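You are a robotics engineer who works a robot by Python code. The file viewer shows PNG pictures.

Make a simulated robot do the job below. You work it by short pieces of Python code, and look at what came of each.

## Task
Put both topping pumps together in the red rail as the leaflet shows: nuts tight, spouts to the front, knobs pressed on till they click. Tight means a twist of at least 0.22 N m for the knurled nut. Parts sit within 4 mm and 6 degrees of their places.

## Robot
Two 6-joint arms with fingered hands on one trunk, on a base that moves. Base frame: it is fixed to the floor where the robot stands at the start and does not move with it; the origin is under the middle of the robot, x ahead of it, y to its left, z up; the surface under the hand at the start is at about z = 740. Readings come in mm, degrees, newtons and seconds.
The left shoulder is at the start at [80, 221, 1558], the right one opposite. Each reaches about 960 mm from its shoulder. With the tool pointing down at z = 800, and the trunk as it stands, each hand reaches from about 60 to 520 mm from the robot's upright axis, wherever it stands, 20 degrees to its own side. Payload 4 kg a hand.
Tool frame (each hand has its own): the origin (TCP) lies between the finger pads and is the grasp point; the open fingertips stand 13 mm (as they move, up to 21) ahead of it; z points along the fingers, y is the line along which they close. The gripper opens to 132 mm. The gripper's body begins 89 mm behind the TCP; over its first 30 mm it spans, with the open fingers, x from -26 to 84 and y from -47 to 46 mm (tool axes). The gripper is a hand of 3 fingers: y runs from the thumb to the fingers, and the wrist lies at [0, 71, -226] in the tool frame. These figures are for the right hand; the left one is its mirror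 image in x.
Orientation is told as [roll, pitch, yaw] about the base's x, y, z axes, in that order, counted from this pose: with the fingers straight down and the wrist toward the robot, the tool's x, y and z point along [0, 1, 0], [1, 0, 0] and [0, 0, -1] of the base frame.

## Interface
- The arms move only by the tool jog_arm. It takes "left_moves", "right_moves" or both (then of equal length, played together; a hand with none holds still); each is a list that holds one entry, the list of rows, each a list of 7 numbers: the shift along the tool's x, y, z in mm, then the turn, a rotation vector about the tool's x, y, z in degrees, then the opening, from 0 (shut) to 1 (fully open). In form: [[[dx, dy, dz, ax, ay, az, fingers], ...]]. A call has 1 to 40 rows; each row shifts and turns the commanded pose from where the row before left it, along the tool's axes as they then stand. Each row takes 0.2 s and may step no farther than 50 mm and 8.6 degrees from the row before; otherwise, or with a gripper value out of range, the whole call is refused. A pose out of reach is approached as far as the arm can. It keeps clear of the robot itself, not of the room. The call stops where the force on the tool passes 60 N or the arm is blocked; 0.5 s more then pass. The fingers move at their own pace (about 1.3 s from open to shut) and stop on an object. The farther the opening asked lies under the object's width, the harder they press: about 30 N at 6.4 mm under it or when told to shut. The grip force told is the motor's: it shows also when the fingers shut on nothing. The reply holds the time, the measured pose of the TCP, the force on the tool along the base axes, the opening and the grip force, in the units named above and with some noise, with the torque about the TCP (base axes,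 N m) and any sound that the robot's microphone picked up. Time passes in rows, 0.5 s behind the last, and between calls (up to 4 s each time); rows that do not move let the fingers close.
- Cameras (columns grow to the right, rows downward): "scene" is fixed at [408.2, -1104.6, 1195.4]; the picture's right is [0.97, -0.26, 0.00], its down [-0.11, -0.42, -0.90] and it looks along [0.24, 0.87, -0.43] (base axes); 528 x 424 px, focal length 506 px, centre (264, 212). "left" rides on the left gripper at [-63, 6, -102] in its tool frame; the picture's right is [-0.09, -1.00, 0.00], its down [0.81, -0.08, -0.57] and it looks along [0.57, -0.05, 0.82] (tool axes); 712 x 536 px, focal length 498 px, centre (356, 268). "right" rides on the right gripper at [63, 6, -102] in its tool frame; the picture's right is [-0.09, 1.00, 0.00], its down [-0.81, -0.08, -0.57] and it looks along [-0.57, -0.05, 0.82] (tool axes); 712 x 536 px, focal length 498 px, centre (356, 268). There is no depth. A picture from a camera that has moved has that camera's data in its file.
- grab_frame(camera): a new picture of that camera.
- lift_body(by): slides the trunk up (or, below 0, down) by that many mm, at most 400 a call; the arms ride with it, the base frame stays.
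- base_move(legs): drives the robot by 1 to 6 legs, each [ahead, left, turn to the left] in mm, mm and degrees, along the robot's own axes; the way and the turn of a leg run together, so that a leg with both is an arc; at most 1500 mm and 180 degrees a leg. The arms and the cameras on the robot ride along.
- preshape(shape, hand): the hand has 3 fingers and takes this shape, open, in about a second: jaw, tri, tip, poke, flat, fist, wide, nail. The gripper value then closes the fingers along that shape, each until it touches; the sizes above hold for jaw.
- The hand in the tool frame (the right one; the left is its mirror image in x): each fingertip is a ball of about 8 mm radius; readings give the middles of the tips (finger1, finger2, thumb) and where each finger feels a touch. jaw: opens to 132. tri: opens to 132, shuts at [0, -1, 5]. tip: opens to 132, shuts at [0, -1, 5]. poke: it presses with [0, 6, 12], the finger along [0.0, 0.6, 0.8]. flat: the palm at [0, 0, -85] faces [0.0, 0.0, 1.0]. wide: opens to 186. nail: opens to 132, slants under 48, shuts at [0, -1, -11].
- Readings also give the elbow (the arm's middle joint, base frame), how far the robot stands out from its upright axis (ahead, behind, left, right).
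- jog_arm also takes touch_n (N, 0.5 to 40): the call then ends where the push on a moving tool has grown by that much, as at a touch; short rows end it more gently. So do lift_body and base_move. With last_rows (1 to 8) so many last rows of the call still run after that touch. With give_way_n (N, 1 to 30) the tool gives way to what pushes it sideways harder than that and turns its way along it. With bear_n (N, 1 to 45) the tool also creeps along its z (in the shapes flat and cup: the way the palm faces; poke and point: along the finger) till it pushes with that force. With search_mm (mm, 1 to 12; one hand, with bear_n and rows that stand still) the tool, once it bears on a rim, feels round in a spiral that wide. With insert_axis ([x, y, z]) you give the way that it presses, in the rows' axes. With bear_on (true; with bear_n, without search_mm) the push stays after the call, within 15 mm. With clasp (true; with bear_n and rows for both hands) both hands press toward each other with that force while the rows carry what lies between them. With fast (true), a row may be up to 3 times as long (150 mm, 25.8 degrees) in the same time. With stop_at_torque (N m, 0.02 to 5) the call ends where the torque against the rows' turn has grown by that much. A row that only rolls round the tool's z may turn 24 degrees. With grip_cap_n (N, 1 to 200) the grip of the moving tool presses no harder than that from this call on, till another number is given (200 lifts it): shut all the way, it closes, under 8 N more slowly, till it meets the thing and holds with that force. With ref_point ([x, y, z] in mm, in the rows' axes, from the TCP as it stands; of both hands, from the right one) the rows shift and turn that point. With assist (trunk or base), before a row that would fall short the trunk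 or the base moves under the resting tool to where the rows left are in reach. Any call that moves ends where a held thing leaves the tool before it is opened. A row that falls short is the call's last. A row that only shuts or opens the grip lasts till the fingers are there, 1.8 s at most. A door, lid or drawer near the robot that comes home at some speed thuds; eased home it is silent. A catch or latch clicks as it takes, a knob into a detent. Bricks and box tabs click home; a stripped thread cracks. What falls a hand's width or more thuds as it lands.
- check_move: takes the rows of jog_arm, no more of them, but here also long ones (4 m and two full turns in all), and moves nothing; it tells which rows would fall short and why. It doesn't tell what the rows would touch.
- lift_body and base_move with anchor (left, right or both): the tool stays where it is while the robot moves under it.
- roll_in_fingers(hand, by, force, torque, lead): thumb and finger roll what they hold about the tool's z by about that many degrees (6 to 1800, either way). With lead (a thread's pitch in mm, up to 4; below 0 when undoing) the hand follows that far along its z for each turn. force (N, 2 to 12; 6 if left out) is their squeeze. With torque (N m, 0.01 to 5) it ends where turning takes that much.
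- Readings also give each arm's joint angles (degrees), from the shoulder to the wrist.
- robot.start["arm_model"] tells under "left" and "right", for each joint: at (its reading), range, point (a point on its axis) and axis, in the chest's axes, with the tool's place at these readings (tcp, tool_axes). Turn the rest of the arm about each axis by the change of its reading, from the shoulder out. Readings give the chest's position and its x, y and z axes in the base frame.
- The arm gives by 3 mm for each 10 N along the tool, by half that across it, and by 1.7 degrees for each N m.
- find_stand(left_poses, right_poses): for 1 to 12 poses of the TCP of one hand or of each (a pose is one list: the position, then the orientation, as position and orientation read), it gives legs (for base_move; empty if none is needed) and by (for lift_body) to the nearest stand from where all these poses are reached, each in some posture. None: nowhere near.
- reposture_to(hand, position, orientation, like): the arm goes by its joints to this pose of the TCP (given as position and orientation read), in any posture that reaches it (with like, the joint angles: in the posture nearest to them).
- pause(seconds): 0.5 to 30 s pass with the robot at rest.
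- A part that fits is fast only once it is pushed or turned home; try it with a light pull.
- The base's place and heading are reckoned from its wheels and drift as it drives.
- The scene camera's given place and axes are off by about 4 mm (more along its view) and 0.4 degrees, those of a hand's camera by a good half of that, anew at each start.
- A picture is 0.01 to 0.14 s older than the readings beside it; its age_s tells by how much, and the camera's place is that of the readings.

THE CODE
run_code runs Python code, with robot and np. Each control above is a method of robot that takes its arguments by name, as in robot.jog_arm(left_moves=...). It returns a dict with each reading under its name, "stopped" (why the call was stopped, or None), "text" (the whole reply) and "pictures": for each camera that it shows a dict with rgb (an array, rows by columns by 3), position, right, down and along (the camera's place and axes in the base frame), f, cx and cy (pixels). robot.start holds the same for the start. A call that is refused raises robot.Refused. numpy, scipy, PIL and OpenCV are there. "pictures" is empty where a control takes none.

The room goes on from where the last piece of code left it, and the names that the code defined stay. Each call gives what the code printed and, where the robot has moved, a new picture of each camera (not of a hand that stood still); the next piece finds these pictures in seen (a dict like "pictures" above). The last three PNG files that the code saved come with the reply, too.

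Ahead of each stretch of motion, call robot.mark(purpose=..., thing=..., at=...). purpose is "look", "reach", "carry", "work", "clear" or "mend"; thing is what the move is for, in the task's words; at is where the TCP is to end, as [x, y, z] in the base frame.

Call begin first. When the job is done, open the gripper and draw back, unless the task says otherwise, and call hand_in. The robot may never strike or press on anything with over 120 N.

Request:
begin()

```text
The code runs in /workdir/runs/start0.
t: 0.0
left_position: [560.0, 393.8, 930.4]
left_orientation: [-0.5, 1.7, 0.0]
left_force: [-0.2, 0.0, -0.3]
left_torque: [-0.03, 0.01, -0.02]
left_grip_width: 132.1
left_gripper_force: 0.0
left_shape: jaw
left_fingertips: [[-11.9, 73.4, 4.8], [11.7, 73.2, 5.0], [0.4, -75.0, 4.0]]
left_joint angles: [18.2, 33.6, 0.0, 45.0, -12.7, -117.6, -20.2]
left_elbow: [307.3, 294.6, 1266.4]
right_position: [444.7, -639.3, 926.9]
right_orientation: [0.0, 0.3, -0.2]
right_force: [-0.4, 0.2, 0.0]
right_torque: [0.0, -0.03, 0.0]
right_grip_width: 132.0
right_gripper_force: 0.0
right_shape: jaw
right_fingertips: [[11.4, 73.9, 5.1], [-12.0, 73.6, 4.5], [0.6, -74.8, 3.4]]
right_joint angles: [45.0, 42.0, 0.0, 29.3, -26.9, -100.2, -42.8]
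right_elbow: [278.2, -418.5, 1307.0]
trunk travel left (down, up): [-811.0, 29.0]
robot x, y, heading: [2.3, -0.2, -0.2]
stands out: [701.0, 289.0, 447.0, 694.0]
chest position: [25.8, -2.0, 1559.5]
chest axes: [[0.9999, 0.0, -0.0164], [0.0, 1.0, 0.0007], [0.0164, -0.0007, 0.9999]]
at 0 s; pictures: scene, right, left
```

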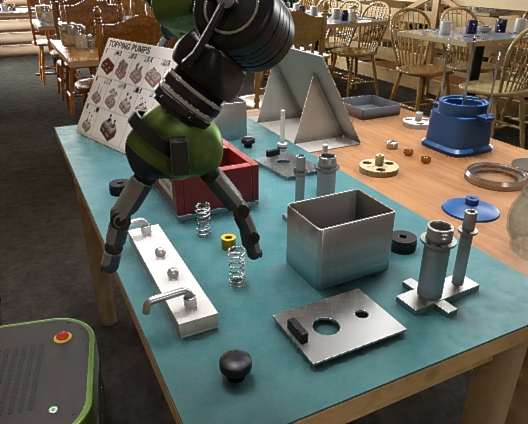

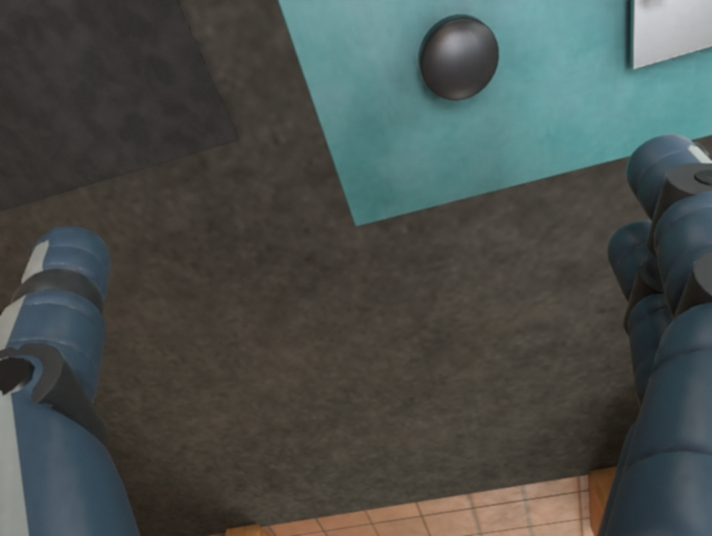

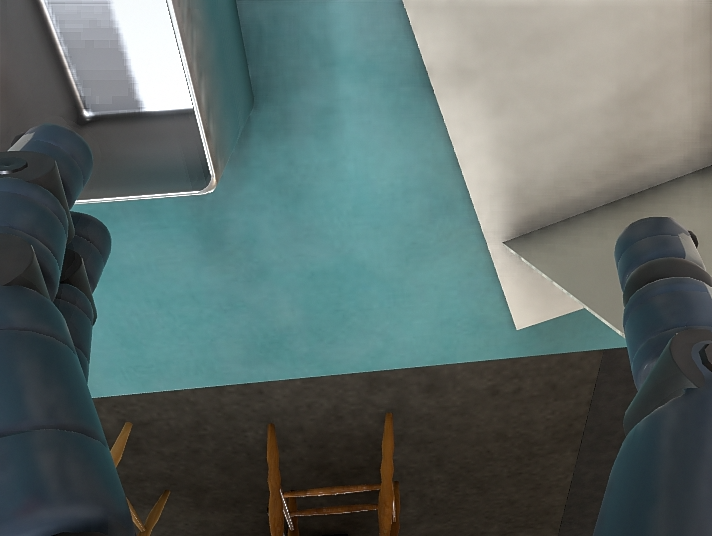

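```python
import numpy as np, cv2, json
from PIL import Image
print(robot.start.keys())
print(robot.start['arm_model'])
for k,v in robot.start['pictures'].items():
    print(k,{a:(b if a!='rgb' else b.shape) for a,b in v.items()})
def up(img,box,s,name):
    x0,y0,x1,y1=box
    c=img[y0:y1,x0:x1]
    c=cv2.resize(c,None,fx=s,fy=s,interpolation=cv2.INTER_CUBIC)
    Image.fromarray(c).save(name)
sc=robot.start['pictures']['scene']['rgb']
up(sc,(60,25,200,165),7,'a.png')
up(sc,(90,130,320,400),4,'b.png')
up(sc,(250,80,500,380),4,'c.png')
print([m for m in dir(robot) if not m.startswith('_')])
```

```text
dict_keys(['stopped', 'text', 't', 'left_position', 'left_orientation', 'left_force', 'left_torque', 'left_grip_width', 'left_gripper_force', 'left_shape', 'left_fingertips', 'left_joint angles', 'left_elbow', 'right_position', 'right_orientation', 'right_force', 'right_torque', 'right_grip_width', 'right_gripper_force', 'right_shape', 'right_fingertips', 'right_joint angles', 'right_elbow', 'trunk travel left (down, up)', 'robot x, y, heading', 'stands out', 'chest position', 'chest axes', 'pictures', 'arm_model'])
{'left': {'at': [18.17, 33.63, 0.0, 45.04, -12.72, -117.56, -20.18], 'range': [[-107.0, 107.0], [-66.0, 124.0], [0.0, 0.0], [2.0, 147.0], [-164.0, 164.0], [-115.0, 115.0], [-172.0, 172.0]], 'point': [[52.8, 222.0, 102.7], [54.5, 221.9, -0.9], [115.2, 241.3, -93.6], [286.6, 296.4, -288.4], [382.4, 327.5, -345.6], [599.8, 398.6, -387.8], [554.9, 397.9, -441.5]], 'axis': [[-0.0164, 0.0007, 0.9999], [0.3119, -0.9501, 0.0058], [0.0, 0.0, 0.0], [0.3119, -0.9501, 0.0058], [-0.9347, -0.3057, 0.1813], [0.2667, -0.9404, -0.2109], [0.6408, 0.0095, 0.7677]], 'slides': [False, False, False, False, False, False, False], 'tcp': [529.6, 396.0, -613.5], 'tool_axes': [[-0.0019,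 0.9999, -0.0108], [1.0, 0.002, 0.0026], [0.0026, -0.0108, -0.9999]]}, 'right': {'at': [44.98, 42.02, 0.0, 29.27, -26.93, -100.16, -42.82], 'range': [[-107.0, 107.0], [-66.0, 124.0], [0.0, 0.0], [2.0, 147.0], [-164.0, 164.0], [-115.0, 115.0], [-172.0, 172.0]], 'point': [[52.8, -219.7, 103.0], [54.5, -219.7, -0.6], [109.1, -273.0, -83.3], [256.1, -417.3, -250.4], [322.0, -482.0, -320.3], [479.0, -637.7, -392.2], [435.6, -637.6, -447.2]], 'axis': [[0.0164, -0.0007, -0.9999], [-0.7067, -0.7074, -0.0111], [0.0, 0.0, 0.0], [-0.7067, -0.7074, -0.0111], [0.6752, -0.6697, -0.3093], [-0.5343, -0.7331, 0.4208], [-0.6197, 0.0011, -0.7849]], 'slides': [False, False, False, False, False, False, False], 'tcp': [415.1, -637.5, -619.9], 'tool_axes': [[0.0012, 1.0, 0.0005], [0.9996, -0.0012, 0.0298], [0.0298, 0.0004, -0.9996]]}}
scene {'position': array([  408.2, -1104.6,  1195.4]), 'right': array([ 0.9653, -0.261 ,  0.    ]), 'down': array([-0.1127, -0.4167, -0.9021]), 'along': array([ 0.2355,  0.8708, -0.4316]), 'f': 506.5, 'cx': 264.0, 'cy': 212.0, 'age_s': 0.045, 'rgb': (424, 528, 3)}
right {'position': array([ 452.4, -577.4, 1030. ]), 'right': array([ 0.9957, -0.0932, -0.0038]), 'down': array([-0.0741, -0.8156,  0.5737]), 'along': array([-0.0565, -0.571 , -0.819 ]), 'f': 498.4, 'cx': 356.0, 'cy': 268.0, 'age_s': 0.021, 'rgb': (536, 712, 3)}
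left {'position': array([ 568.8,  331.6, 1034.4]), 'right': array([-0.995 , -0.0946,  0.0313]), 'down': array([-0.06  ,  0.8199,  0.5694]), 'along': array([-0.0795,  0.5647, -0.8214]), 'f': 498.4, 'cx': 356.0, 'cy': 268.0, 'age_s': 0.02, 'rgb': (536, 712, 3)}
['Refused', 'start']
at 0 s; pictures: a.png, b.png, c.png
```

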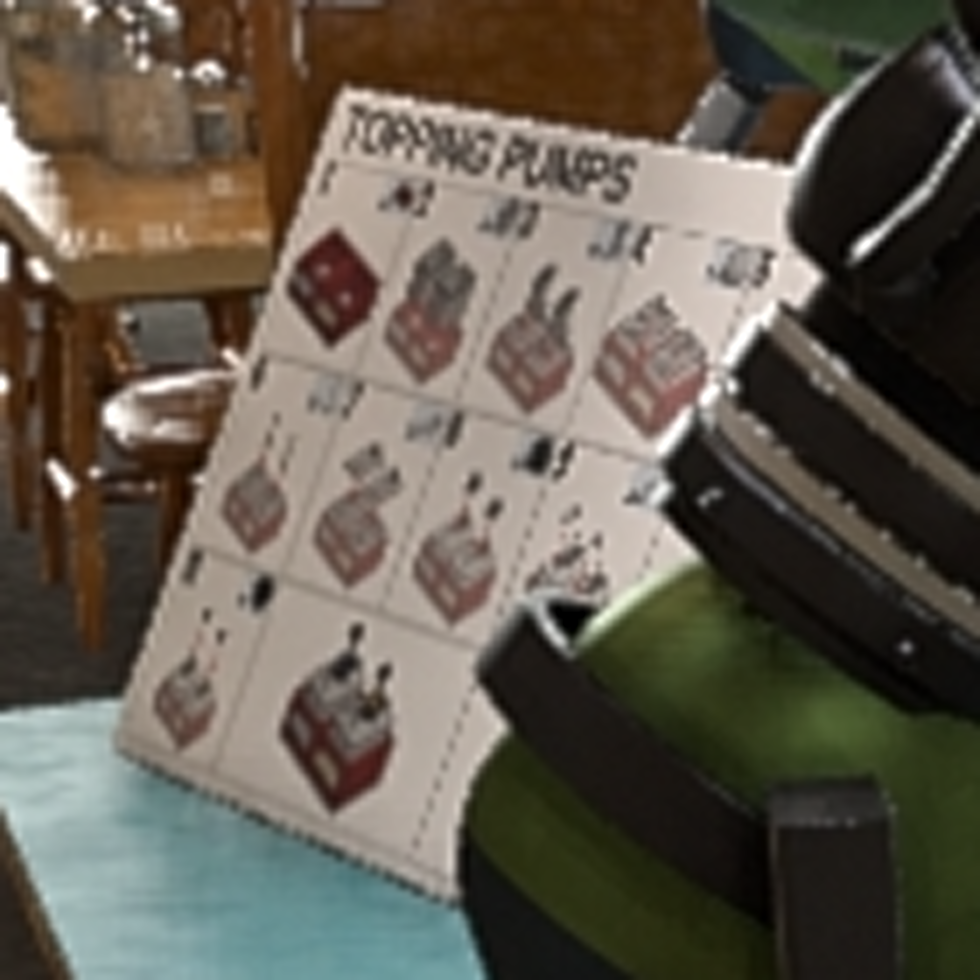

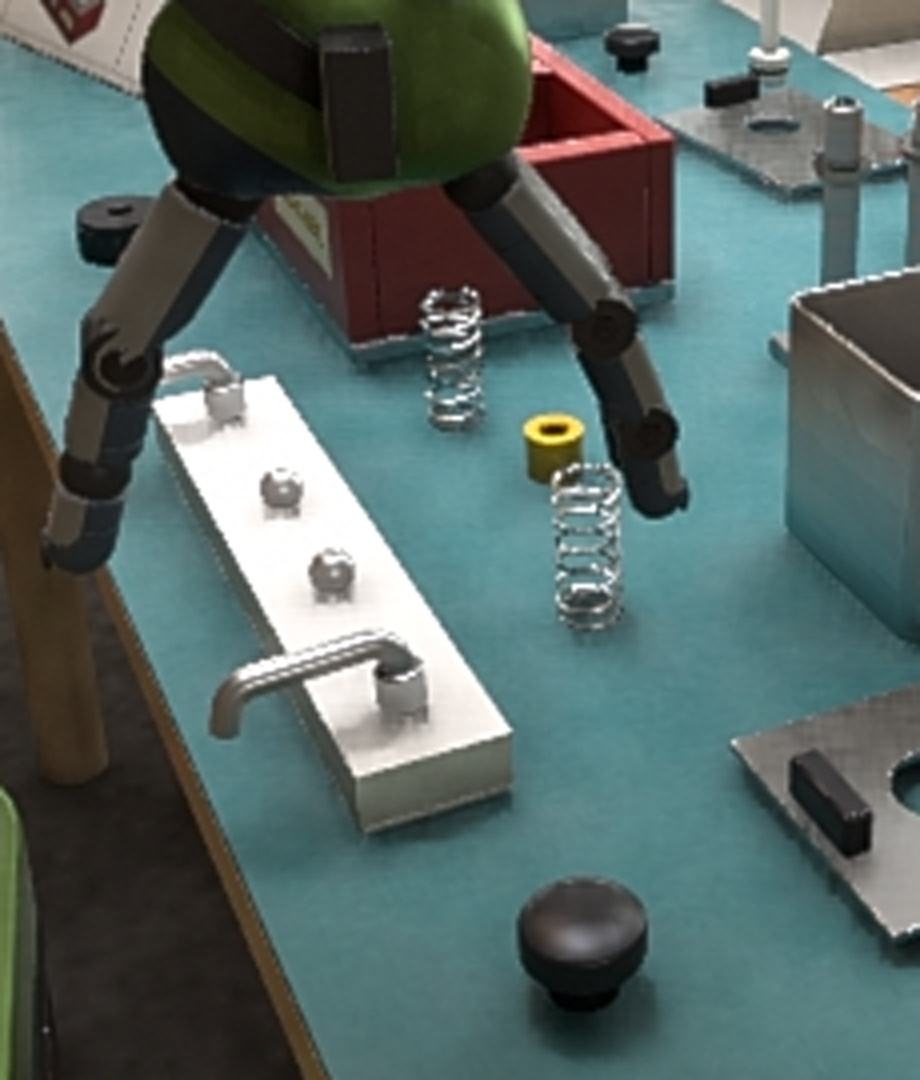

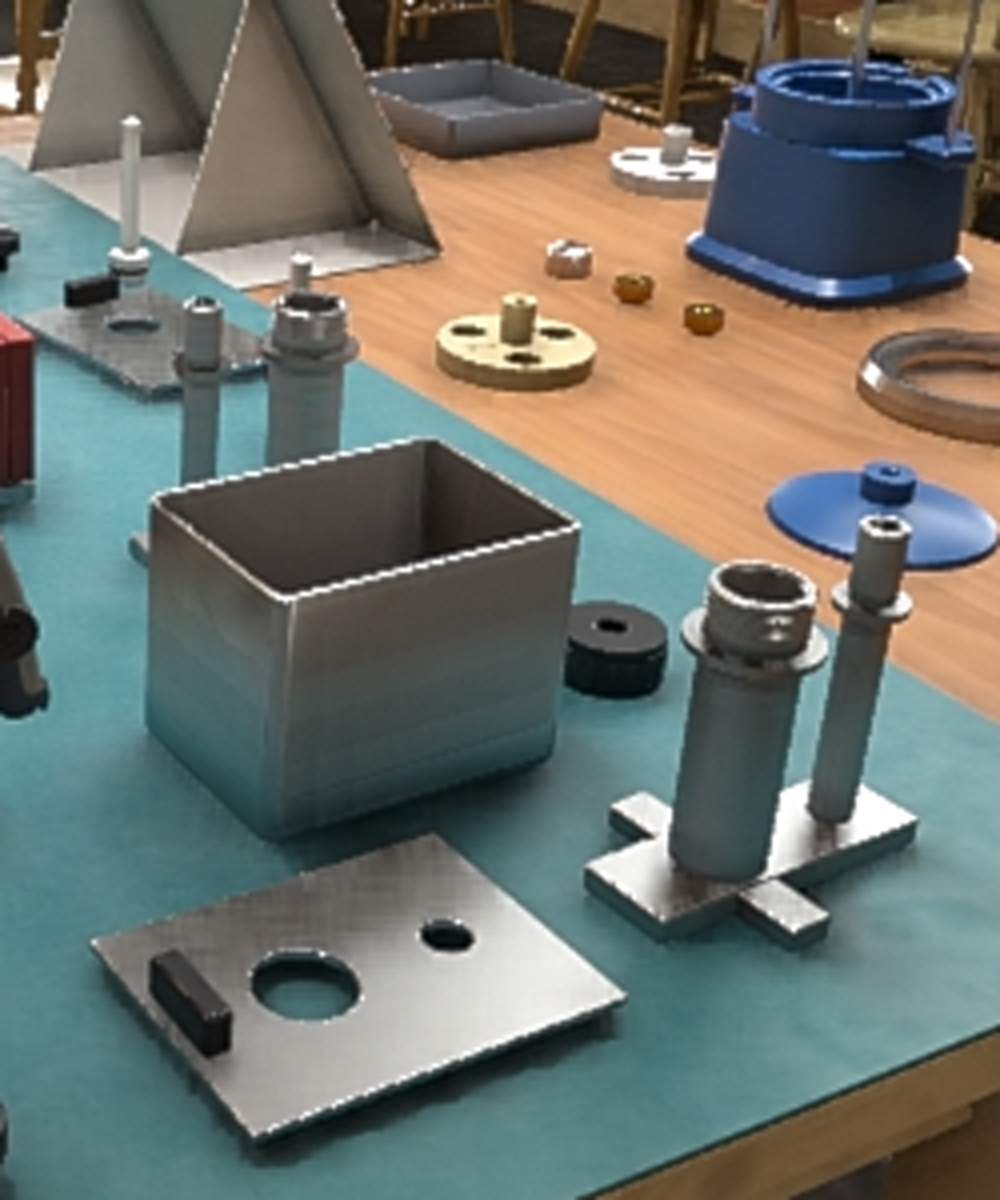

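```python
from scipy.spatial.transform import Rotation as Rot
R0=np.array([[0,1,0],[1,0,0],[0,0,-1]],float).T
def ori2R(o): return Rot.from_euler('xyz',o,degrees=True).as_matrix()@R0
def R2ori(R): return Rot.from_matrix(R@R0.T).as_euler('xyz',degrees=True)
def ray(p,u,v):
    d=np.array(p['along'])+np.array(p['right'])*(u-p['cx'])/p['f']+np.array(p['down'])*(v-p['cy'])/p['f']
    return np.array(p['position'],float),d/np.linalg.norm(d)
def onz(p,u,v,z=740):
    o,d=ray(p,u,v); return o+d*(z-o[2])/d[2]
def proj(p,X):
    X=np.array(X,float)-p['position']
    z=X@p['along']; return np.stack([p['cx']+p['f']*(X@p['right'])/z,p['cy']+p['f']*(X@p['down'])/z],-1)
def tri(obs):
    A=np.zeros((3,3));b=np.zeros(3)
    for p,u,v in obs:
        o,d=ray(p,u,v);M=np.eye(3)-np.outer(d,d);A+=M;b+=M@o
    X=np.linalg.solve(A,b)
    return X,[np.round(proj(p,X)-[u,v],1) for p,u,v in obs]
np.set_printoptions(precision=1,suppress=True,linewidth=150)
S0=robot.start['pictures']['scene'];L0=robot.start['pictures']['left'];Rr0=robot.start['pictures']['right']
for n,(u,v) in dict(knobR=(236,378),blockc1=(181,338),blockc2=(218,328),spring1=(237,284),spring2=(203,234),yellow=(228,248),nutL=(119,192),railc1=(178,219),railc2=(258,204),jar1=(317,289),jar2=(287,260),jar3=(389,270),lid1=(314,365),lid2=(406,331),lid3=(273,317),lid4=(358,290),body=(432,301),bodyt=(458,287),nutR=(403,248),knobL=(248,146),lidL=(288,178),leafl=(77,132),leafr=(125,153),tabl=(55,127),plungerL=(282,153),body2=(283,220)).items():
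    print(n,onz(S0,u,v))
print('R',onz(Rr0,356,225),onz(Rr0,458,58,765),onz(Rr0,633,68))
print('L',onz(L0,517,329),onz(L0,403,0),onz(L0,505,243),onz(L0,90,398),onz(L0,625,348),onz(L0,255,105),onz(L0,212,190,830))
print(tri([(S0,235.5,359),(Rr0,459,58)]))
```

```text
knobR [ 499.1 -635.8  740. ]
blockc1 [ 442.4 -542.4  740. ]
blockc2 [ 495.3 -534.4  740. ]
spring1 [ 544.9 -433.1  740. ]
spring2 [ 518.8 -249.4  740. ]
yellow [ 554.2 -314.8  740. ]
nutL [366.3   1.7 740. ]
railc1 [ 480. -172.  740.]
railc2 [ 654.6 -143.9  740. ]
jar1 [ 663.9 -479.9  740. ]
jar2 [ 644.8 -382.9  740. ]
jar3 [ 800.5 -458.7  740. ]
lid1 [ 600.1 -639.5  740. ]
lid2 [ 747.6 -609.4  740. ]
lid3 [ 577.  -530.6  740. ]
lid4 [ 725.3 -499.4  740. ]
body [ 821.7 -555.9  740. ]
bodyt [ 882.4 -533.2  740. ]
nutR [ 860.6 -397.6  740. ]
knobL [726.8 248.8 740. ]
lidL [762.7 -16.7 740. ]
leafl [245.8 522.5 740. ]
leafr [385.5 277.5 740. ]
tabl [174.3 599.3 740. ]
plungerL [802.8 164.7 740. ]
body2 [ 683.9 -231.9  740. ]
R [ 435.7 -744.6  740. ] [ 497.  -638.9  765. ] [ 597.7 -658.9  740. ]
L [406.7 583.5 740. ] [531.9 361.7 740. ] [437.8 505.1 740. ] [754.9 685.5 740. ] [310.3 598.  740. ] [610.  423.3 740. ] [617.1 434.7 830. ]
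(array([ 497.6, -637.5,  771.6]), [array([-1. ,  0.3]), array([2.7, 0. ])])
at 0 s; pictures: none, as the robot has not moved
```

```python
import time
from scipy.optimize import least_squares
AM=robot.start['arm_model']
JI=[0,1,3,4,5,6]
def fk(h,q,pts=False):
    m=AM[h];R=np.eye(3);t=np.zeros(3);P=[]
    for i in range(7):
        p=np.array(m['point'][i]);a=np.array(m['axis'][i])
        P.append(R@p+t)
        if i==2: continue
        Ri=Rot.from_rotvec(a/np.linalg.norm(a)*np.radians(q[i]-m['at'][i])).as_matrix()
        t=R@(p-Ri@p)+t;R=R@Ri
    T=R@np.array(m['tcp'])+t; A=R@np.array(m['tool_axes']).T
    return (T,A,P) if pts else (T,A)
def chest(st):
    return np.array(st['chest position']),np.array(st['chest axes']).T
st=robot.start
for h in ['left','right']:
    c,C=chest(st);T,A=fk(h,st[h+'_joint angles']);print(h,c+C@T,R2ori(C@A))
def ik(h,pos,R,c,C,q0):
    m=AM[h];lo=np.array([m['range'][i][0] for i in JI]);hi=np.array([m['range'][i][1] for i in JI])
    pt=C.T@(np.array(pos)-c);Rt=C.T@R
    def full(x):
        q=np.zeros(7);q[JI]=x;return q
    def res(x):
        T,A=fk(h,full(x));return np.r_[T-pt,np.degrees(Rot.from_matrix(A@Rt.T).as_rotvec())*3]
    r=least_squares(res,np.clip(np.array(q0)[JI],lo+.01,hi-.01),bounds=(lo,hi),max_nfev=60)
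    return full(r.x),np.linalg.norm(r.fun)
print('base corner',onz(S0,97,330,300),onz(S0,97,330,350),onz(S0,97,330,250),'leg',onz(S0,107,325,0))
# leaflet top-left
o,d=ray(S0,109,38);n=np.array([0.49,-0.87,0]);bl=onz(S0,77,132);print('top left',o+d*((bl-o)@n)/(d@n))
c,C=chest(st)
for yaw in [0,45,90,135,-45,-90,-135]:
    out=[]
    for X in [(545,-100,830),(600,-100,830),(830,-550,830),(720,-420,830),(500,-640,760)]:
        q,e=ik('right',X,ori2R([0,0,yaw]),c+[0,0,-250],C,st['right_joint angles']);out.append((np.round(q[JI]).astype(int).tolist(),round(e)))
    print(yaw,out)
```

```text
left [544.5 394.3 937.3] [-0.6  0.9  0.1]
right [ 430.5 -639.   932.4] [ 0.1 -0.8 -0.1]
base corner [256.1  95.  300. ] [264.6  28.  350. ] [247.6 162.  250. ] leg [240.4 517.5   0. ]
top left [ 375.3  595.4 1006.3]
0 [([-13, 63, 2, 9, -115, 16], 78), ([-12, 66, 2, 8, -115, 13], 40), ([22, 66, 12, -14, -85, -19], 121), ([16, 65, 12, -11, -106, -16], 35), ([40, 56, 16, -25, -103, -39], 0)]
45 [([-18, 63, 2, -18, -115, -31], 76), ([-17, 66, 2, -19, -115, -29], 42), ([20, 65, 12, -36, -72, -54], 101), ([12, 64, 12, -33, -95, -54], 17), ([38, 37, 52, -40, -93, -84], 0)]
90 [([-22, 19, 92, -43, -115, -87], 17), ([-20, 29, 77, -42, -115, -85], 1), ([20, 64, 12, -45, -51, -88], 73), ([11, 50, 40, -39, -83, -99], 0), ([40, 26, 69, -32, -71, -126], 0)]
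135 [([-22, 13, 101, -37, -95, -122], 0), ([-20, 21, 90, -36, -91, -122], 0), ([22, 63, 12, -28, -29, -138], 51), ([14, 39, 60, -21, -65, -146], 0), ([43, 22, 76, -7, -58, -172], 17)]
-45 [([-8, 64, 2, 32, -113, 53], 83), ([-7, 28, 76, 38, -115, 71], 36), ([25, 66, 12, 13, -85, 18], 121), ([20, 65, 12, 17, -105, 25], 32), ([45, 58, 12, 0, -108, 0], 10)]
-90 [([-6, 16, 97, 41, -104, 110], 0), ([-6, 24, 85, 41, -101, 107], 0), ([27, 65, 12, 35, -73, 52], 102), ([23, 64, 12, 36, -91, 63], 10), ([49, 56, 16, 25, -103, 40], 0)]
-135 [([-10, 9, 106, 22, -82, 148], 0), ([-9, 17, 96, 23, -79, 146], 0), ([27, 64, 12, 45, -52, 86], 74), ([23, 46, 47, 37, -78, 109], 0), ([52, 37, 52, 40, -93, 84], 0)]
at 0 s; pictures: none, as the robot has not moved
```

```python
from scipy.spatial.transform import Slerp
ST=robot.start
PICS={}
LOG=[]
def upd(r):
    global ST
    ST=r;LOG.append(r);return r
def pose(h,st=None):
    st=st or ST
    return np.array(st[h+'_position'],float),ori2R(st[h+'_orientation'])
GR={'left':1.0,'right':1.0}
def asR(o):
    o=np.array(o,float); return o if o.shape==(3,3) else ori2R(o)
def dense(h,wps,blend=40,start=None):
    p,R=start or pose(h);P=[p];Rs=[R];G=[GR[h]]
    for w in wps:
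        P.append(np.array(w[0],float) if w[0] is not None else P[-1]);Rs.append(asR(w[1]) if len(w)>1 and w[1] is not None else Rs[-1]);G.append(w[2] if len(w)>2 and w[2] is not None else G[-1])
    n=len(P)-1;M=60
    s=np.linspace(0,n,n*M+1);P=np.array(P)
    X=np.stack([np.interp(s,range(n+1),P[:,k]) for k in range(3)],1)
    bl=blend if hasattr(blend,'__len__') else [blend]*(n-1)
    for i in range(1,n):
        a=np.linalg.norm(P[i]-P[i-1]);b=np.linalg.norm(P[i+1]-P[i])
        if a<1e-6 or b<1e-6 or bl[i-1]<=0: continue
        fa=min(bl[i-1]/a,.5);fb=min(bl[i-1]/b,.5)
        A=P[i]+(P[i-1]-P[i])*fa;B=P[i]+(P[i+1]-P[i])*fb
        m=(s>=i-fa)&(s<=i+fb);t=np.where(s[m]<i,.5*(s[m]-(i-fa))/fa,.5+.5*(s[m]-i)/fb)[:,None]
        X[m]=(1-t)**2*A+2*t*(1-t)*P[i]+t**2*B
    sl=Slerp(range(n+1),Rot.from_matrix(np.array(Rs)))
    return s,X,sl,np.interp(s,range(n+1),G)
def cost(D,v,w):
    s,X,sl,G=D;Q=sl(s)
    dl=np.linalg.norm(np.diff(X,axis=0),axis=1)/v;da=np.degrees((Q[:-1].inv()*Q[1:]).magnitude())/w;dg=np.abs(np.diff(G))/0.16
    return np.r_[0,np.cumsum(np.maximum(np.maximum(dl,da),dg)+1e-9)]
def profile(N):
    w=np.ones(N)
    if N>=6: w[0]=.45;w[1]=.8;w[-1]=.3;w[-2]=.65
    elif N>=3: w[0]=.7;w[-1]=.5
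    return np.r_[0,np.cumsum(w)]/w.sum(),w.sum()
def sample(D,c,N):
    s,X,sl,G=D;u,_=profile(N);ss=np.clip(np.interp(u*c[-1],c,s),0,s[-1])
    P=np.stack([np.interp(ss,s,X[:,k]) for k in range(3)],1);Q=sl(ss).as_matrix();g=np.interp(ss,s,G)
    rows=[]
    for i in range(N):
        d=Q[i].T@(P[i+1]-P[i]);a=np.degrees(Rot.from_matrix(Q[i].T@Q[i+1]).as_rotvec())
        rows.append([float(x) for x in np.r_[d,a,np.clip(g[i+1],0,1)]])
    return rows,P,Q
def mk(left=None,right=None,v=46,w=8,blend=40):
    Ds={h:dense(h,x,blend) for h,x in (('left',left),('right',right)) if x}
    cs={h:cost(D,v,w) for h,D in Ds.items()}
    need=max(c[-1] for c in cs.values());N=1
    while profile(N)[1]<need-1e-6:N+=1
    return {h:sample(Ds[h],cs[h],N)[0] for h in Ds}
def brief(r,hs=('left','right')):
    print('t',r['t'],'stopped:',r['stopped'])
    for h in hs:
        print(' ',h,r[h+'_position'],r[h+'_orientation'],'F',r[h+'_force'],'T',r[h+'_torque'],'w',r[h+'_grip_width'],'gf',r[h+'_gripper_force'],'q',r[h+'_joint angles'])
    known=('t:','left_','right_','trunk travel','robot x','stands out','chest ')
    for l in r['text'].split('\n'):
        if not l.startswith(known) or 'touch' in l: print('  >',l)
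def jog(rows,quiet=False,**kw):
    N=len(next(iter(rows.values())))
    for i in range(0,N,40):
        r=upd(robot.jog_arm(**{h+'_moves':[x[i:i+40]] for h,x in rows.items()},**kw))
        for h,x in rows.items(): GR[h]=x[i:i+40][-1][6]
        if r['stopped']: break
    if not quiet: brief(r,list(rows))
    return r
def chk(rows):
    r=robot.check_move(**{h+'_moves':[x[:40]] for h,x in rows.items()});print(len(next(iter(rows.values()))),'rows:',r['text']);return r
def snap(cam,name):
    r=robot.grab_frame(camera=cam);PICS[name]=r['pictures'][cam];PICS[name]['st']=ST;return PICS[name]
PICS['S0']=S0;PICS['L0']=L0;PICS['R0']=Rr0
def tilt(yaw,t,h):
    # yaw about z, then tilt so that the camera looks higher by t degrees
    R=ori2R([0,0,yaw]);return R@Rot.from_rotvec([0,np.radians(t if h=='left' else -t),0]).as_matrix()
Rl=tilt(-55,18,'left');print(Rl)
rows=mk(left=[((590,400,1070),[0,0,-15]),((430,290,1090),tilt(-40,8,'left')),((275,255,1000),Rl)],
        right=[((480,-560,1000),[0,0,40]),((560,-440,1010),[0,0,100])],blend=70)
chk(rows)
```

```text
[[ 0.8  0.6  0.3]
 [ 0.5 -0.8  0.2]
 [ 0.3  0.  -1. ]]
15 rows: left hand would fall short: row 1, 2, 3, 4, 5, 6, 7, 8, 9, 10, 11, 12, 13, 14, 15 (row 1: joint 5 at its end (1 is at the shoulder); short by 4.0 mm and 0.0 degrees; the last pose is in reach with the trunk moved by -600.0 mm; with assist the robot looks for a place from which the rows are in reach)
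left fingertips at the last pose, as now bent (base frame): [[308.0, 190.0, 990.0], [327.0, 203.0, 998.0], [231.0, 318.0, 994.0]]
right fingertips at the last pose, as now bent (base frame): [[530.0, -365.0, 1005.0], [553.0, -361.0, 1006.0], [568.0, -509.0, 1009.0]]
at 0 s; pictures: scene
```

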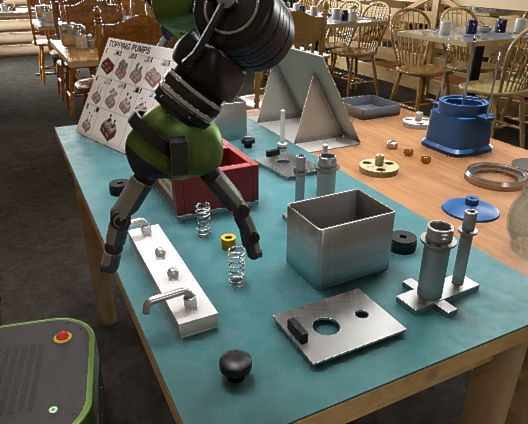

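```python
def chestT(st=None,dz=0,base=None):
    st=st or ST
    c,C=chest(st);x,y,hd=st['robot x, y, heading']
    return c,C
def frame(st=None,dz=0,dxy=(0,0),dh=0):
    # frame in which the arm model reproduces the readings
    st=st or ST
    c,C=chest(st);c0,C0=chest(robot.start)
    c=c+C@np.array([15.0,0,-6.0])*np.array([1,1,1])
    Ct=C@Rot.from_euler('y',0.94,degrees=True).as_matrix()
    c=c+C@np.array([613*0.0164,0,480*0.0164])
    Z=Rot.from_euler('z',dh,degrees=True).as_matrix();b=np.r_[st['robot x, y, heading'][:2],0]
    return b+Z@(c-b)+np.r_[dxy,dz],Z@Ct
for h in ['left','right']:
    c,C=frame();T,A=fk(h,ST[h+'_joint angles']);print(h,c+C@T,R2ori(C@A))
def handpts(h,g=1.0):
    sx=1 if h=='right' else -1;yt=8+66*g;P=[]
    for t in np.linspace(0,1,6):
        ym=np.interp(t,[0,.5,1],[32,max(yt-8,38),yt]);z=-89+94*t;r=np.interp(t,[0,1],[13,8])
        P+=[(12,ym,z,r),(-12,ym,z,r),(0,-ym,z,r)]
    P+=[(0,20,-112,28),(0,-20,-112,28),(sx*63,6,-108,22),(sx*35,6,-112,24),(0,20,-160,45),(0,45,-195,45),(0,71,-226,55)]
    return np.array(P,float)
def simpath(h,rows,fr=None,q0=None,start=None):
    c,C=fr or frame();p,R=start or pose(h);q=q0 if q0 is not None else ST[h+'_joint angles'];out=[]
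    for r in rows:
        p=p+R@r[:3];R=R@Rot.from_rotvec(np.radians(r[3:6])).as_matrix()
        q,e=ik(h,p,R,c,C,q);out.append((p,R,q,e,r[6]))
    return out
LB=onz(S0,77,132);LU=np.array([0.49,-0.872,0]);LV=np.array([129,73,266.])/304;LN=np.cross(LU,LV)
def leafdist(h,p,R,g):
    H=handpts(h,g);X=p+H[:,:3]@R.T-LB
    u=X@LU;v=X@LV;n=X@LN
    du=np.maximum(0,np.maximum(-u,u-450));dv=np.maximum(0,np.maximum(-v,v-304))
    return (np.sqrt(du**2+dv**2+n**2)-H[:,3]).min()
def camof(h,p,R):
    s=1 if h=='right' else -1
    P0=PICS['R0' if h=='right' else 'L0'];p0,R0_=pose(h,robot.start)
    d={k:R@R0_.T@P0[k] for k in('right','down','along')};d['position']=p+R@R0_.T@(P0['position']-p0);d.update(f=P0['f'],cx=P0['cx'],cy=P0['cy']);return d
def yp(yaw,pitch,roll=0): return ori2R([roll,pitch,yaw])
wl=[((610,390,1040),[0,-28,-5]),((500,300,1110),[0,-48,-15]),((340,255,1070),[0,-45,-25]),((265,285,985),[0,-40,-30])]
wr=[((480,-560,1000),[0,0,40]),((560,-440,1010),[0,0,100])]
rows=mk(left=wl,right=wr,blend=70)
for p,R,q,e,g in simpath('left',rows['left']): print(p,np.round(q[JI]),round(e,1),round(leafdist('left',p,R,g)))
cm=camof('left',p,R);print(cm['position'],cm['along'],LN)
print(proj(cm,[LB,LB+430*LU,LB+304*LV,LB+430*LU+304*LV]))
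chk(rows)
```

```text
left [559.3 394.3 930.3] [-0.6  1.8  0.1]
right [ 445.2 -639.   927.3] [ 0.1  0.2 -0.1]
[565.9 393.4 943.3] [  18.   33.   47.  -12. -115.  -22.] 15.0 9
[576.3 392.6 966.1] [  19.   25.   65.  -11. -115.  -24.] 19.3 10
[588.8 391.3 994.5] [  20.   21.   77.   -9. -115.  -26.] 16.3 15
[ 593.5  386.  1020.4] [  20.   17.   87.   -7. -115.  -27.] 10.7 21
[ 585.7  372.6 1047.5] [  20.   12.   97.   -4. -115.  -29.] 6.6 18
[ 558.6  347.9 1072.7] [  21.    5.  109.   -1. -115.  -31.] 4.6 11
[ 525.7  322.9 1090.6] [  21.   -1.  119.    3. -115.  -33.] 0.0 42
[ 487.3  301.2 1099. ] [  23.  -10.  127.    6. -110.  -36.] 0.0 78
[ 445.5  284.8 1096.1] [  23.  -16.  133.    5. -110.  -40.] 0.0 115
[ 403.2  272.8 1085.8] [  26.  -23.  136.    5. -108.  -45.] 0.0 146
[ 361.5  264.4 1071. ] [  29.  -30.  138.    5. -104.  -52.] 0.0 166
[ 323.3  264.5 1047.4] [ 35. -35. 137.   4. -99. -61.] 0.0 180
[ 292.4  274.  1016.1] [ 43. -37. 133.   2. -94. -71.] 0.0 184
[273.7 281.5 994.8] [ 49. -38. 130.   1. -91. -78.] 0.0 184
[265. 285. 985.] [ 52. -38. 129.   1. -90. -82.] 0.0 184
[ 179.5  261.5 1068.1] [ 0.7  0.3 -0.7] [-0.8 -0.4  0.5]
[[719.7 440.6]
 [329.2 -21.4]
 [358.8 817. ]
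 [-53.  194. ]]
15 rows: left hand would fall short: row 2, 3, 4, 5, 6, 7, 8, 9, 10, 11, 12, 13, 14, 15 (row 2: joint 5 at its end (1 is at the shoulder); short by 26.0 mm and 6.0 degrees; no clear posture reaches the last pose from here; it does with the base 100.0 mm ahead and 0.0 to the left; it does with the tool turned by [2.0, -13.0, 7.0] degrees about the base axes; with assist the robot looks for a place from which the rows are in reach)
left fingertips at the last pose, as now bent (base frame): [[309.0, 246.0, 1028.0], [321.0, 266.0, 1028.0], [216.0, 313.0, 932.0]]
right fingertips at the last pose, as now bent (base frame): [[530.0, -365.0, 1005.0], [553.0, -361.0, 1006.0], [568.0, -509.0, 1009.0]]
at 0 s; pictures: scene
```

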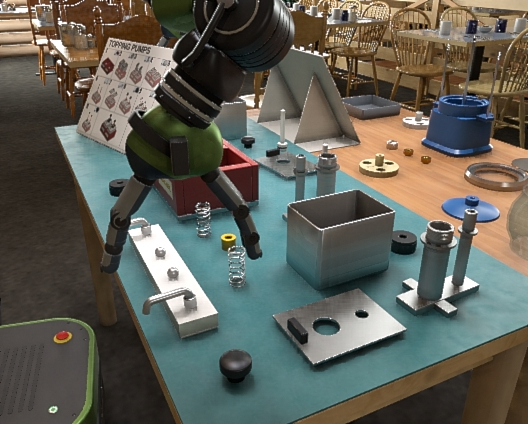

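```python
wl=[((665,375,975),[0,-32,0]),((665,250,1070),[0,-52,0]),((500,130,1070),[4,-48,0]),((345,175,1005),[8,-38,-3])]
rows=mk(left=wl,right=wr,blend=90)
for p,R,q,e,g in simpath('left',rows['left']): print(p,np.round(q[JI]),round(e,1),round(leafdist('left',p,R,g)))
cm=camof('left',p,R);print(cm['position'],cm['along'],LN)
print(proj(cm,[LB,LB+430*LU,LB+304*LV,LB+430*LU+304*LV]))
r=robot.check_move(left_moves=[rows['left']],right_moves=[rows['right']]);print(r['text'])
```

```text
[571.  391.8 935.1] [  18.   33.   46.  -12. -115.  -20.] 6.5 16
[590.6 388.3 943.4] [  18.   30.   56.  -10. -115.  -20.] 0.0 24
[615.1 383.9 953.8] [  18.   27.   62.   -7. -111.  -19.] 0.0 37
[636.1 376.  965.9] [  17.   25.   68.   -5. -107.  -18.] 0.0 47
[651.4 362.3 980.7] [  16.   21.   75.   -2. -103.  -16.] 0.0 50
[ 663.8  330.3 1008.6] [  13.   17.   83.   -0. -101.  -13.] 0.0 43
[ 663.4  294.1 1035.6] [  9.  13.  92.   1. -99.  -9.] 0.0 33
[ 649.4  256.7 1056.3] [  5.   7. 101.   1. -96.  -5.] 0.0 13
[ 622.4  222.5 1067.4] [ -0.   3. 108.  -1. -99.   1.] 0.0 -4
[ 587.7  193.8 1070. ] [  -5.   -1.  113.   -3. -101.    6.] 0.0 37
[ 550.3  168.4 1069.2] [ -11.   -6.  118.   -4. -103.   12.] 0.0 77
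[ 508.9  151.3 1063.9] [ -16.  -11.  122.   -5. -103.   17.] 0.0 114
[ 465.5  145.8 1053.2] [ -20.  -16.  125.   -6. -104.   21.] 0.0 124
[ 423.6  152.2 1037.9] [ -22.  -21.  127.   -6. -104.   23.] 0.0 136
[ 383.3  163.9 1021. ] [ -23.  -27.  129.   -6. -103.   24.] 0.0 151
[ 357.1  171.5 1010.1] [ -24.  -30.  129.   -5. -101.   25.] 0.0 160
[ 345.  175. 1005.] [ -24.  -32.  130.   -5. -101.   25.] 0.0 165
[ 287.8  101.  1082.5] [ 0.4  0.7 -0.6] [-0.8 -0.4  0.5]
[[594.3 446.2]
 [481.3 -61.4]
 [299.4 626.8]
 [-15.1 114.1]]
every row is in reach
left fingertips at the last pose, as now bent (base frame): [[405.0, 162.0, 1045.0], [404.0, 186.0, 1047.0], [288.0, 180.0, 954.0]]
right fingertips at the last pose, as now bent (base frame): [[530.0, -365.0, 1005.0], [554.0, -360.0, 1006.0], [569.0, -509.0, 1009.0]]
at 0 s; pictures: scene
```

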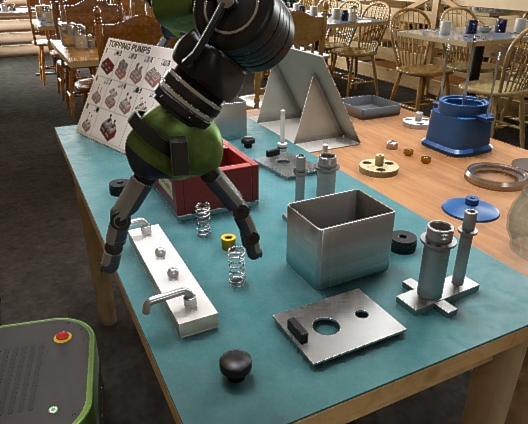

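```python
for fin in [((330,170,1020),[14,-38,-20]),((320,190,1020),[18,-34,-28]),((320,200,1020),[14,-36,-28]),((325,190,1020),[10,-40,-20])]:
    wl=[((680,370,990),[0,-36,0]),((700,215,1110),[0,-58,0]),((500,105,1090),[4,-50,-5]),fin]
    rows=mk(left=wl,right=wr,blend=90)
    o=simpath('left',rows['left'])
    print([round(leafdist('left',p,R,g)) for p,R,q,e,g in o],[round(e) for p,R,q,e,g in o],np.round(o[-1][2]))
    p,R=o[-1][:2];cm=camof('left',p,R)
    print(proj(cm,[LB,LB+430*LU,LB+304*LV,LB+430*LU+304*LV]).round().tolist())
    r=robot.check_move(left_moves=[rows['left']],right_moves=[rows['right']]);print(r['text'].split('\n')[0])
```

```text
[15, 24, 36, 49, 57, 60, 58, 55, 47, 32, 40, 75, 111, 144, 156, 166, 180, 190, 194] [7, 1, 0, 0, 0, 0, 0, 0, 0, 0, 0, 0, 0, 0, 0, 0, 0, 0, 0] [ -28.  -36.    0.  133.  -11. -101.   16.]
[[705.0, 431.0], [469.0, -46.0], [418.0, 650.0], [74.0, 197.0]]
every row is in reach
[15, 23, 35, 48, 56, 60, 59, 56, 50, 38, 32, 59, 95, 128, 152, 159, 169, 183, 191, 195] [7, 1, 0, 0, 0, 0, 0, 0, 0, 0, 0, 0, 0, 0, 0, 0, 0, 0, 0, 0] [ -25.  -37.    0.  134.  -15. -102.    6.]
[[741.0, 373.0], [425.0, -88.0], [468.0, 630.0], [63.0, 208.0]]
every row is in reach
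[15, 23, 35, 48, 56, 60, 59, 56, 50, 38, 33, 60, 96, 130, 151, 158, 167, 180, 188, 192] [7, 1, 0, 0, 0, 0, 0, 0, 0, 0, 0, 0, 0, 0, 0, 0, 0, 0, 0, 0] [-15. -39.   0. 135. -12. -97.  -6.]
[[758.0, 403.0], [431.0, -64.0], [469.0, 676.0], [64.0, 210.0]]
every row is in reach
[15, 23, 35, 47, 56, 60, 59, 56, 51, 39, 32, 56, 92, 126, 151, 157, 166, 179, 187, 191] [7, 1, 0, 0, 0, 0, 0, 0, 0, 0, 0, 0, 0, 0, 0, 0, 0, 0, 0, 0] [-16. -40.   0. 135.  -8. -94.   2.]
[[720.0, 454.0], [469.0, -41.0], [411.0, 686.0], [68.0, 184.0]]
every row is in reach
at 0 s; pictures: scene
```

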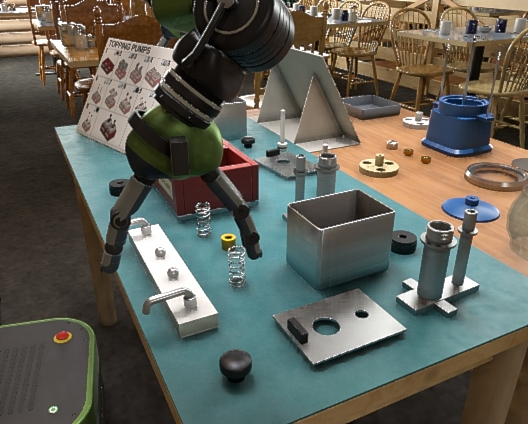

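```python
fin=((325,172,1030),[14,-41,-15])
wl=[((680,370,990),[0,-36,0]),((705,210,1115),[0,-58,0]),((500,100,1095),[4,-50,-5]),fin]
rows=mk(left=wl,right=wr,blend=90)
o=simpath('left',rows['left']);print([round(leafdist('left',p,R,g)) for p,R,q,e,g in o])
p,R=o[-1][:2];cm=camof('left',p,R)
print(proj(cm,[LB+u*LU+v*LV for u,v in [(45,225),(45,45),(380,225),(380,45),(215,140)]]).round().tolist())
r=robot.check_move(left_moves=[rows['left']],right_moves=[rows['right']]);print(r['text'].split('\n')[0])
if r['text'].startswith('every'):
    robot.mark(purpose='look',thing='leaflet',at=[325,172,1030])
    r=jog(rows)
    print(r['text'])
```

```text
[15, 23, 35, 48, 56, 61, 61, 59, 55, 46, 39, 57, 92, 126, 156, 164, 175, 189, 198, 203]
[[440.0, 519.0], [618.0, 411.0], [237.0, 158.0], [468.0, 36.0], [446.0, 302.0]]
every row is in reach
t 5.4 stopped: None
  left [323.1, 172.5, 1029.2] [14.3, -41.5, -14.8] F [-0.6, 0.3, -0.6] T [0.02, 0.01, -0.01] w 132.1 gf 0.0 q [-32.8, -37.7, 0.0, 134.4, -11.1, -98.6, 25.8]
  right [556.1, -435.0, 1012.7] [-1.2, 1.0, 100.3] F [0.6, -0.7, -0.2] T [-0.01, -0.02, 0.01] w 132.0 gf 0.1 q [17.9, 12.9, 0.0, 90.4, -35.0, -81.3, -119.0]
  > left joints allow a turn about the tool's z of: [200.0, -140.0]
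  > right joints allow a turn about the tool's z of: [60.0, -50.0]
t: 5.4
left_position: [323.1, 172.5, 1029.2]
left_orientation: [14.3, -41.5, -14.8]
left_force: [-0.6, 0.3, -0.6]
left_torque: [0.02, 0.01, -0.01]
left_grip_width: 132.1
left_gripper_force: 0.0
left_shape: jaw
left_fingertips: [[-11.9, 73.4, 4.8], [11.7, 73.2, 5.0], [0.4, -75.0, 4.0]]
left_joint angles: [-32.8, -37.7, 0.0, 134.4, -11.1, -98.6, 25.8]
left_elbow: [-87.9, 328.3, 1237.1]
right_position: [556.1, -435.0, 1012.7]
right_orientation: [-1.2, 1.0, 100.3]
right_force: [0.6, -0.7, -0.2]
right_torque: [-0.01, -0.02, 0.01]
right_grip_width: 132.0
right_gripper_force: 0.1
right_shape: jaw
right_fingertips: [[11.4, 73.9, 5.1], [-12.0, 73.6, 4.5], [0.6, -74.8, 3.4]]
right_joint angles: [17.9, 12.9, 0.0, 90.4, -35.0, -81.3, -119.0]
right_elbow: [195.7, -259.0, 1200.4]
left joints allow a turn about the tool's z of: [200.0, -140.0]
right joints allow a turn about the tool's z of: [60.0, -50.0]
trunk travel left (down, up): [-811.0, 29.0]
robot x, y, heading: [2.3, -0.2, -0.2]
stands out: [599.0, 289.0, 403.0, 522.0]
chest position: [23.4, -0.7, 1560.4]
chest axes: [[0.9999, 0.0, -0.0146], [0.0, 1.0, 0.0002], [0.0146, -0.0002, 0.9999]]
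at 5 s; pictures: scene, right, left
```

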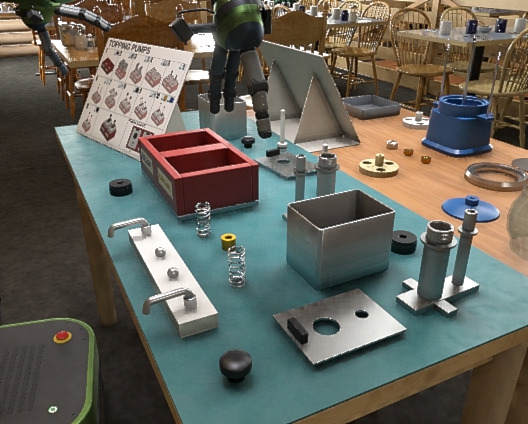

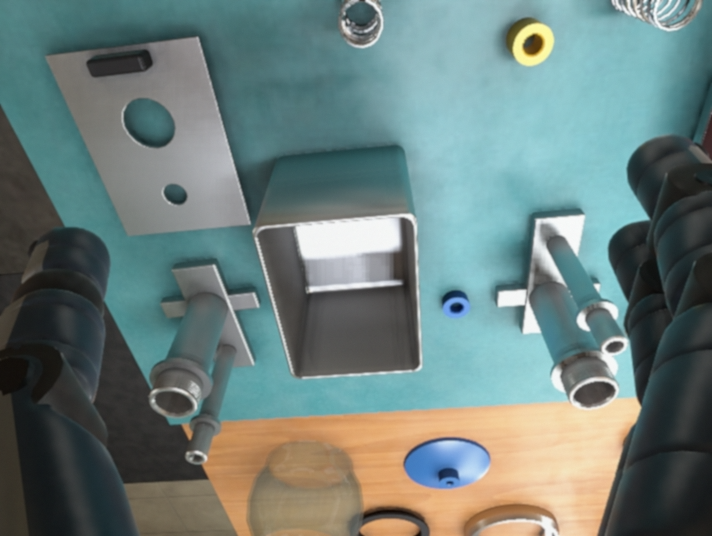

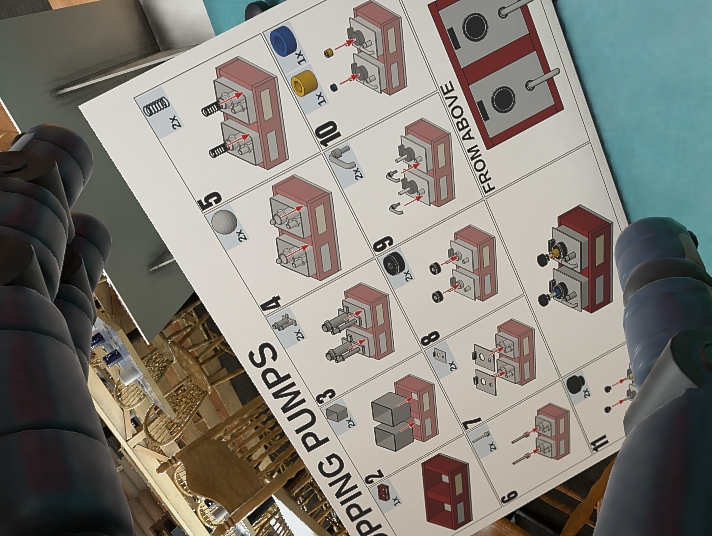

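```python
def avg(cam,name,n=4):
    ps=[robot.grab_frame(camera=cam) for i in range(n)]
    P=[x['pictures'][cam] for x in ps];p=dict(P[0])
    p['rgb']=np.mean([x['rgb'] for x in P],0).round().astype(np.uint8)
    for k in('position','right','down','along'): p[k]=np.mean([x[k] for x in P],0)
    p['st']=ST;PICS[name]=p;return p
r=robot.grab_frame(camera='left');print(r.keys(),r['text'])
L1=avg('left','L1',5);R1=avg('right','R1',4);S1=avg('scene','S1',5)
def rect(p,O,U,V,ur,vr,s):
    u=np.arange(ur[0],ur[1],1/s);v=np.arange(vr[1],vr[0],-1/s)
    uu,vv=np.meshgrid(u,v);X=O+uu[...,None]*U+vv[...,None]*V
    q=proj(p,X).astype(np.float32)-0.5
    return cv2.remap(p['rgb'],q[...,0],q[...,1],cv2.INTER_CUBIC)
im=rect(L1,LB,LU,LV,(-20,450),(-20,320),3);Image.fromarray(im).save('a.png')
```

```text
dict_keys(['stopped', 'text', 'taken', 'pictures']) taken
at 5 s; pictures: a.png
```

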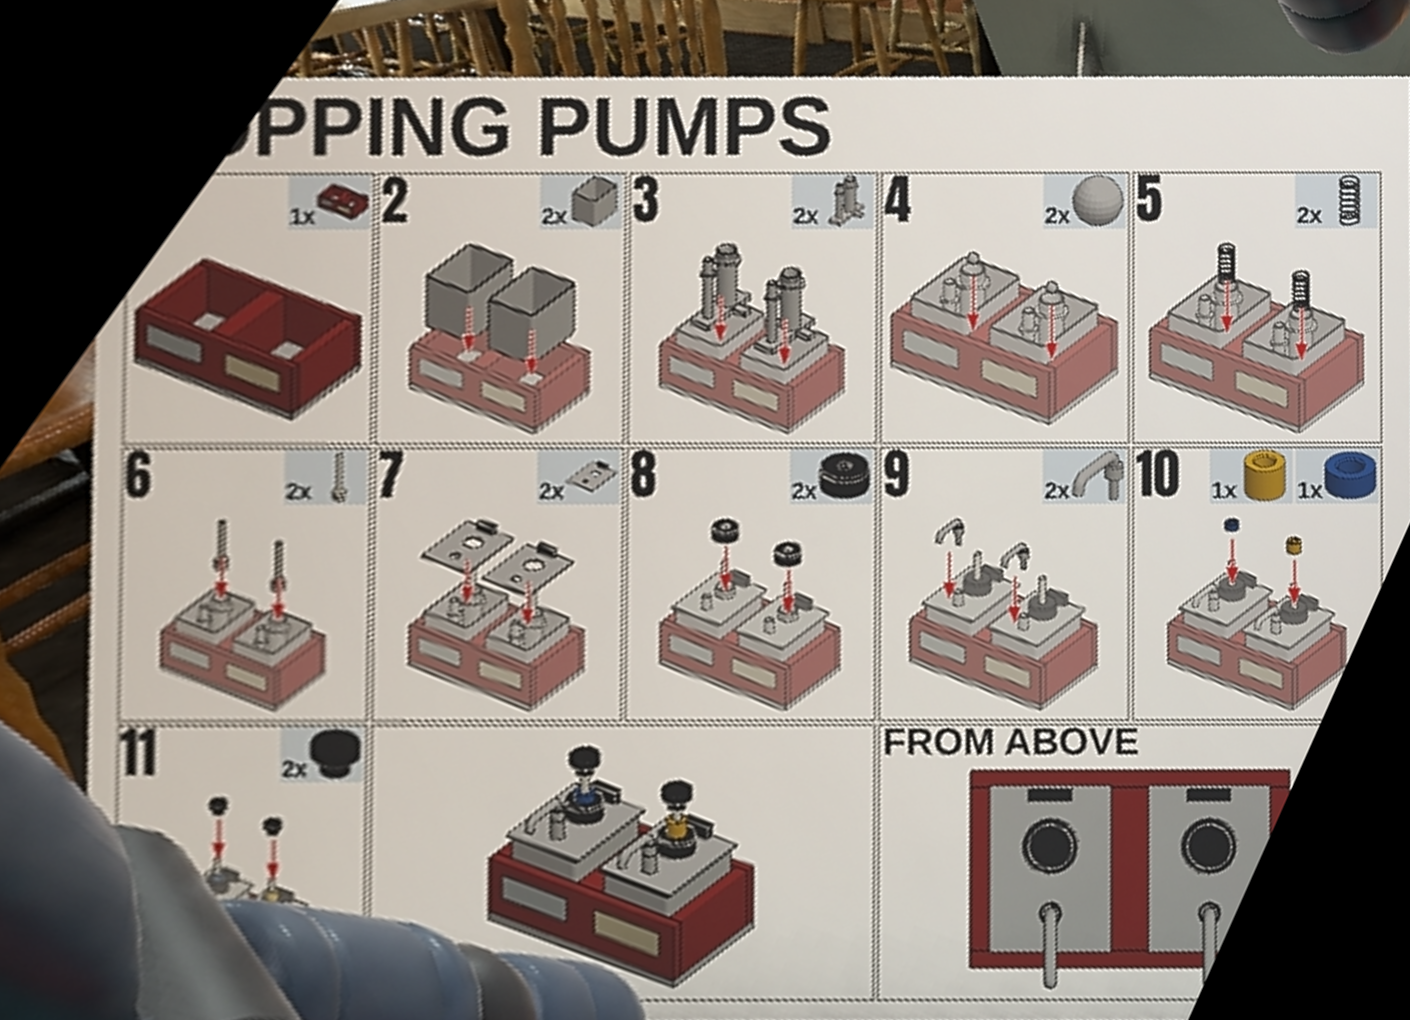

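```python
im=rect(L1,LB,LU,LV,(100,450),(-20,175),4.4);Image.fromarray(im).save('a.png')
up(S1['rgb'],(100,80,350,250),6,'b.png')
up(R1['rgb'],(0,0,712,536),2,'c.png')
```

```text
at 5 s; pictures: a.png, b.png, c.png
```

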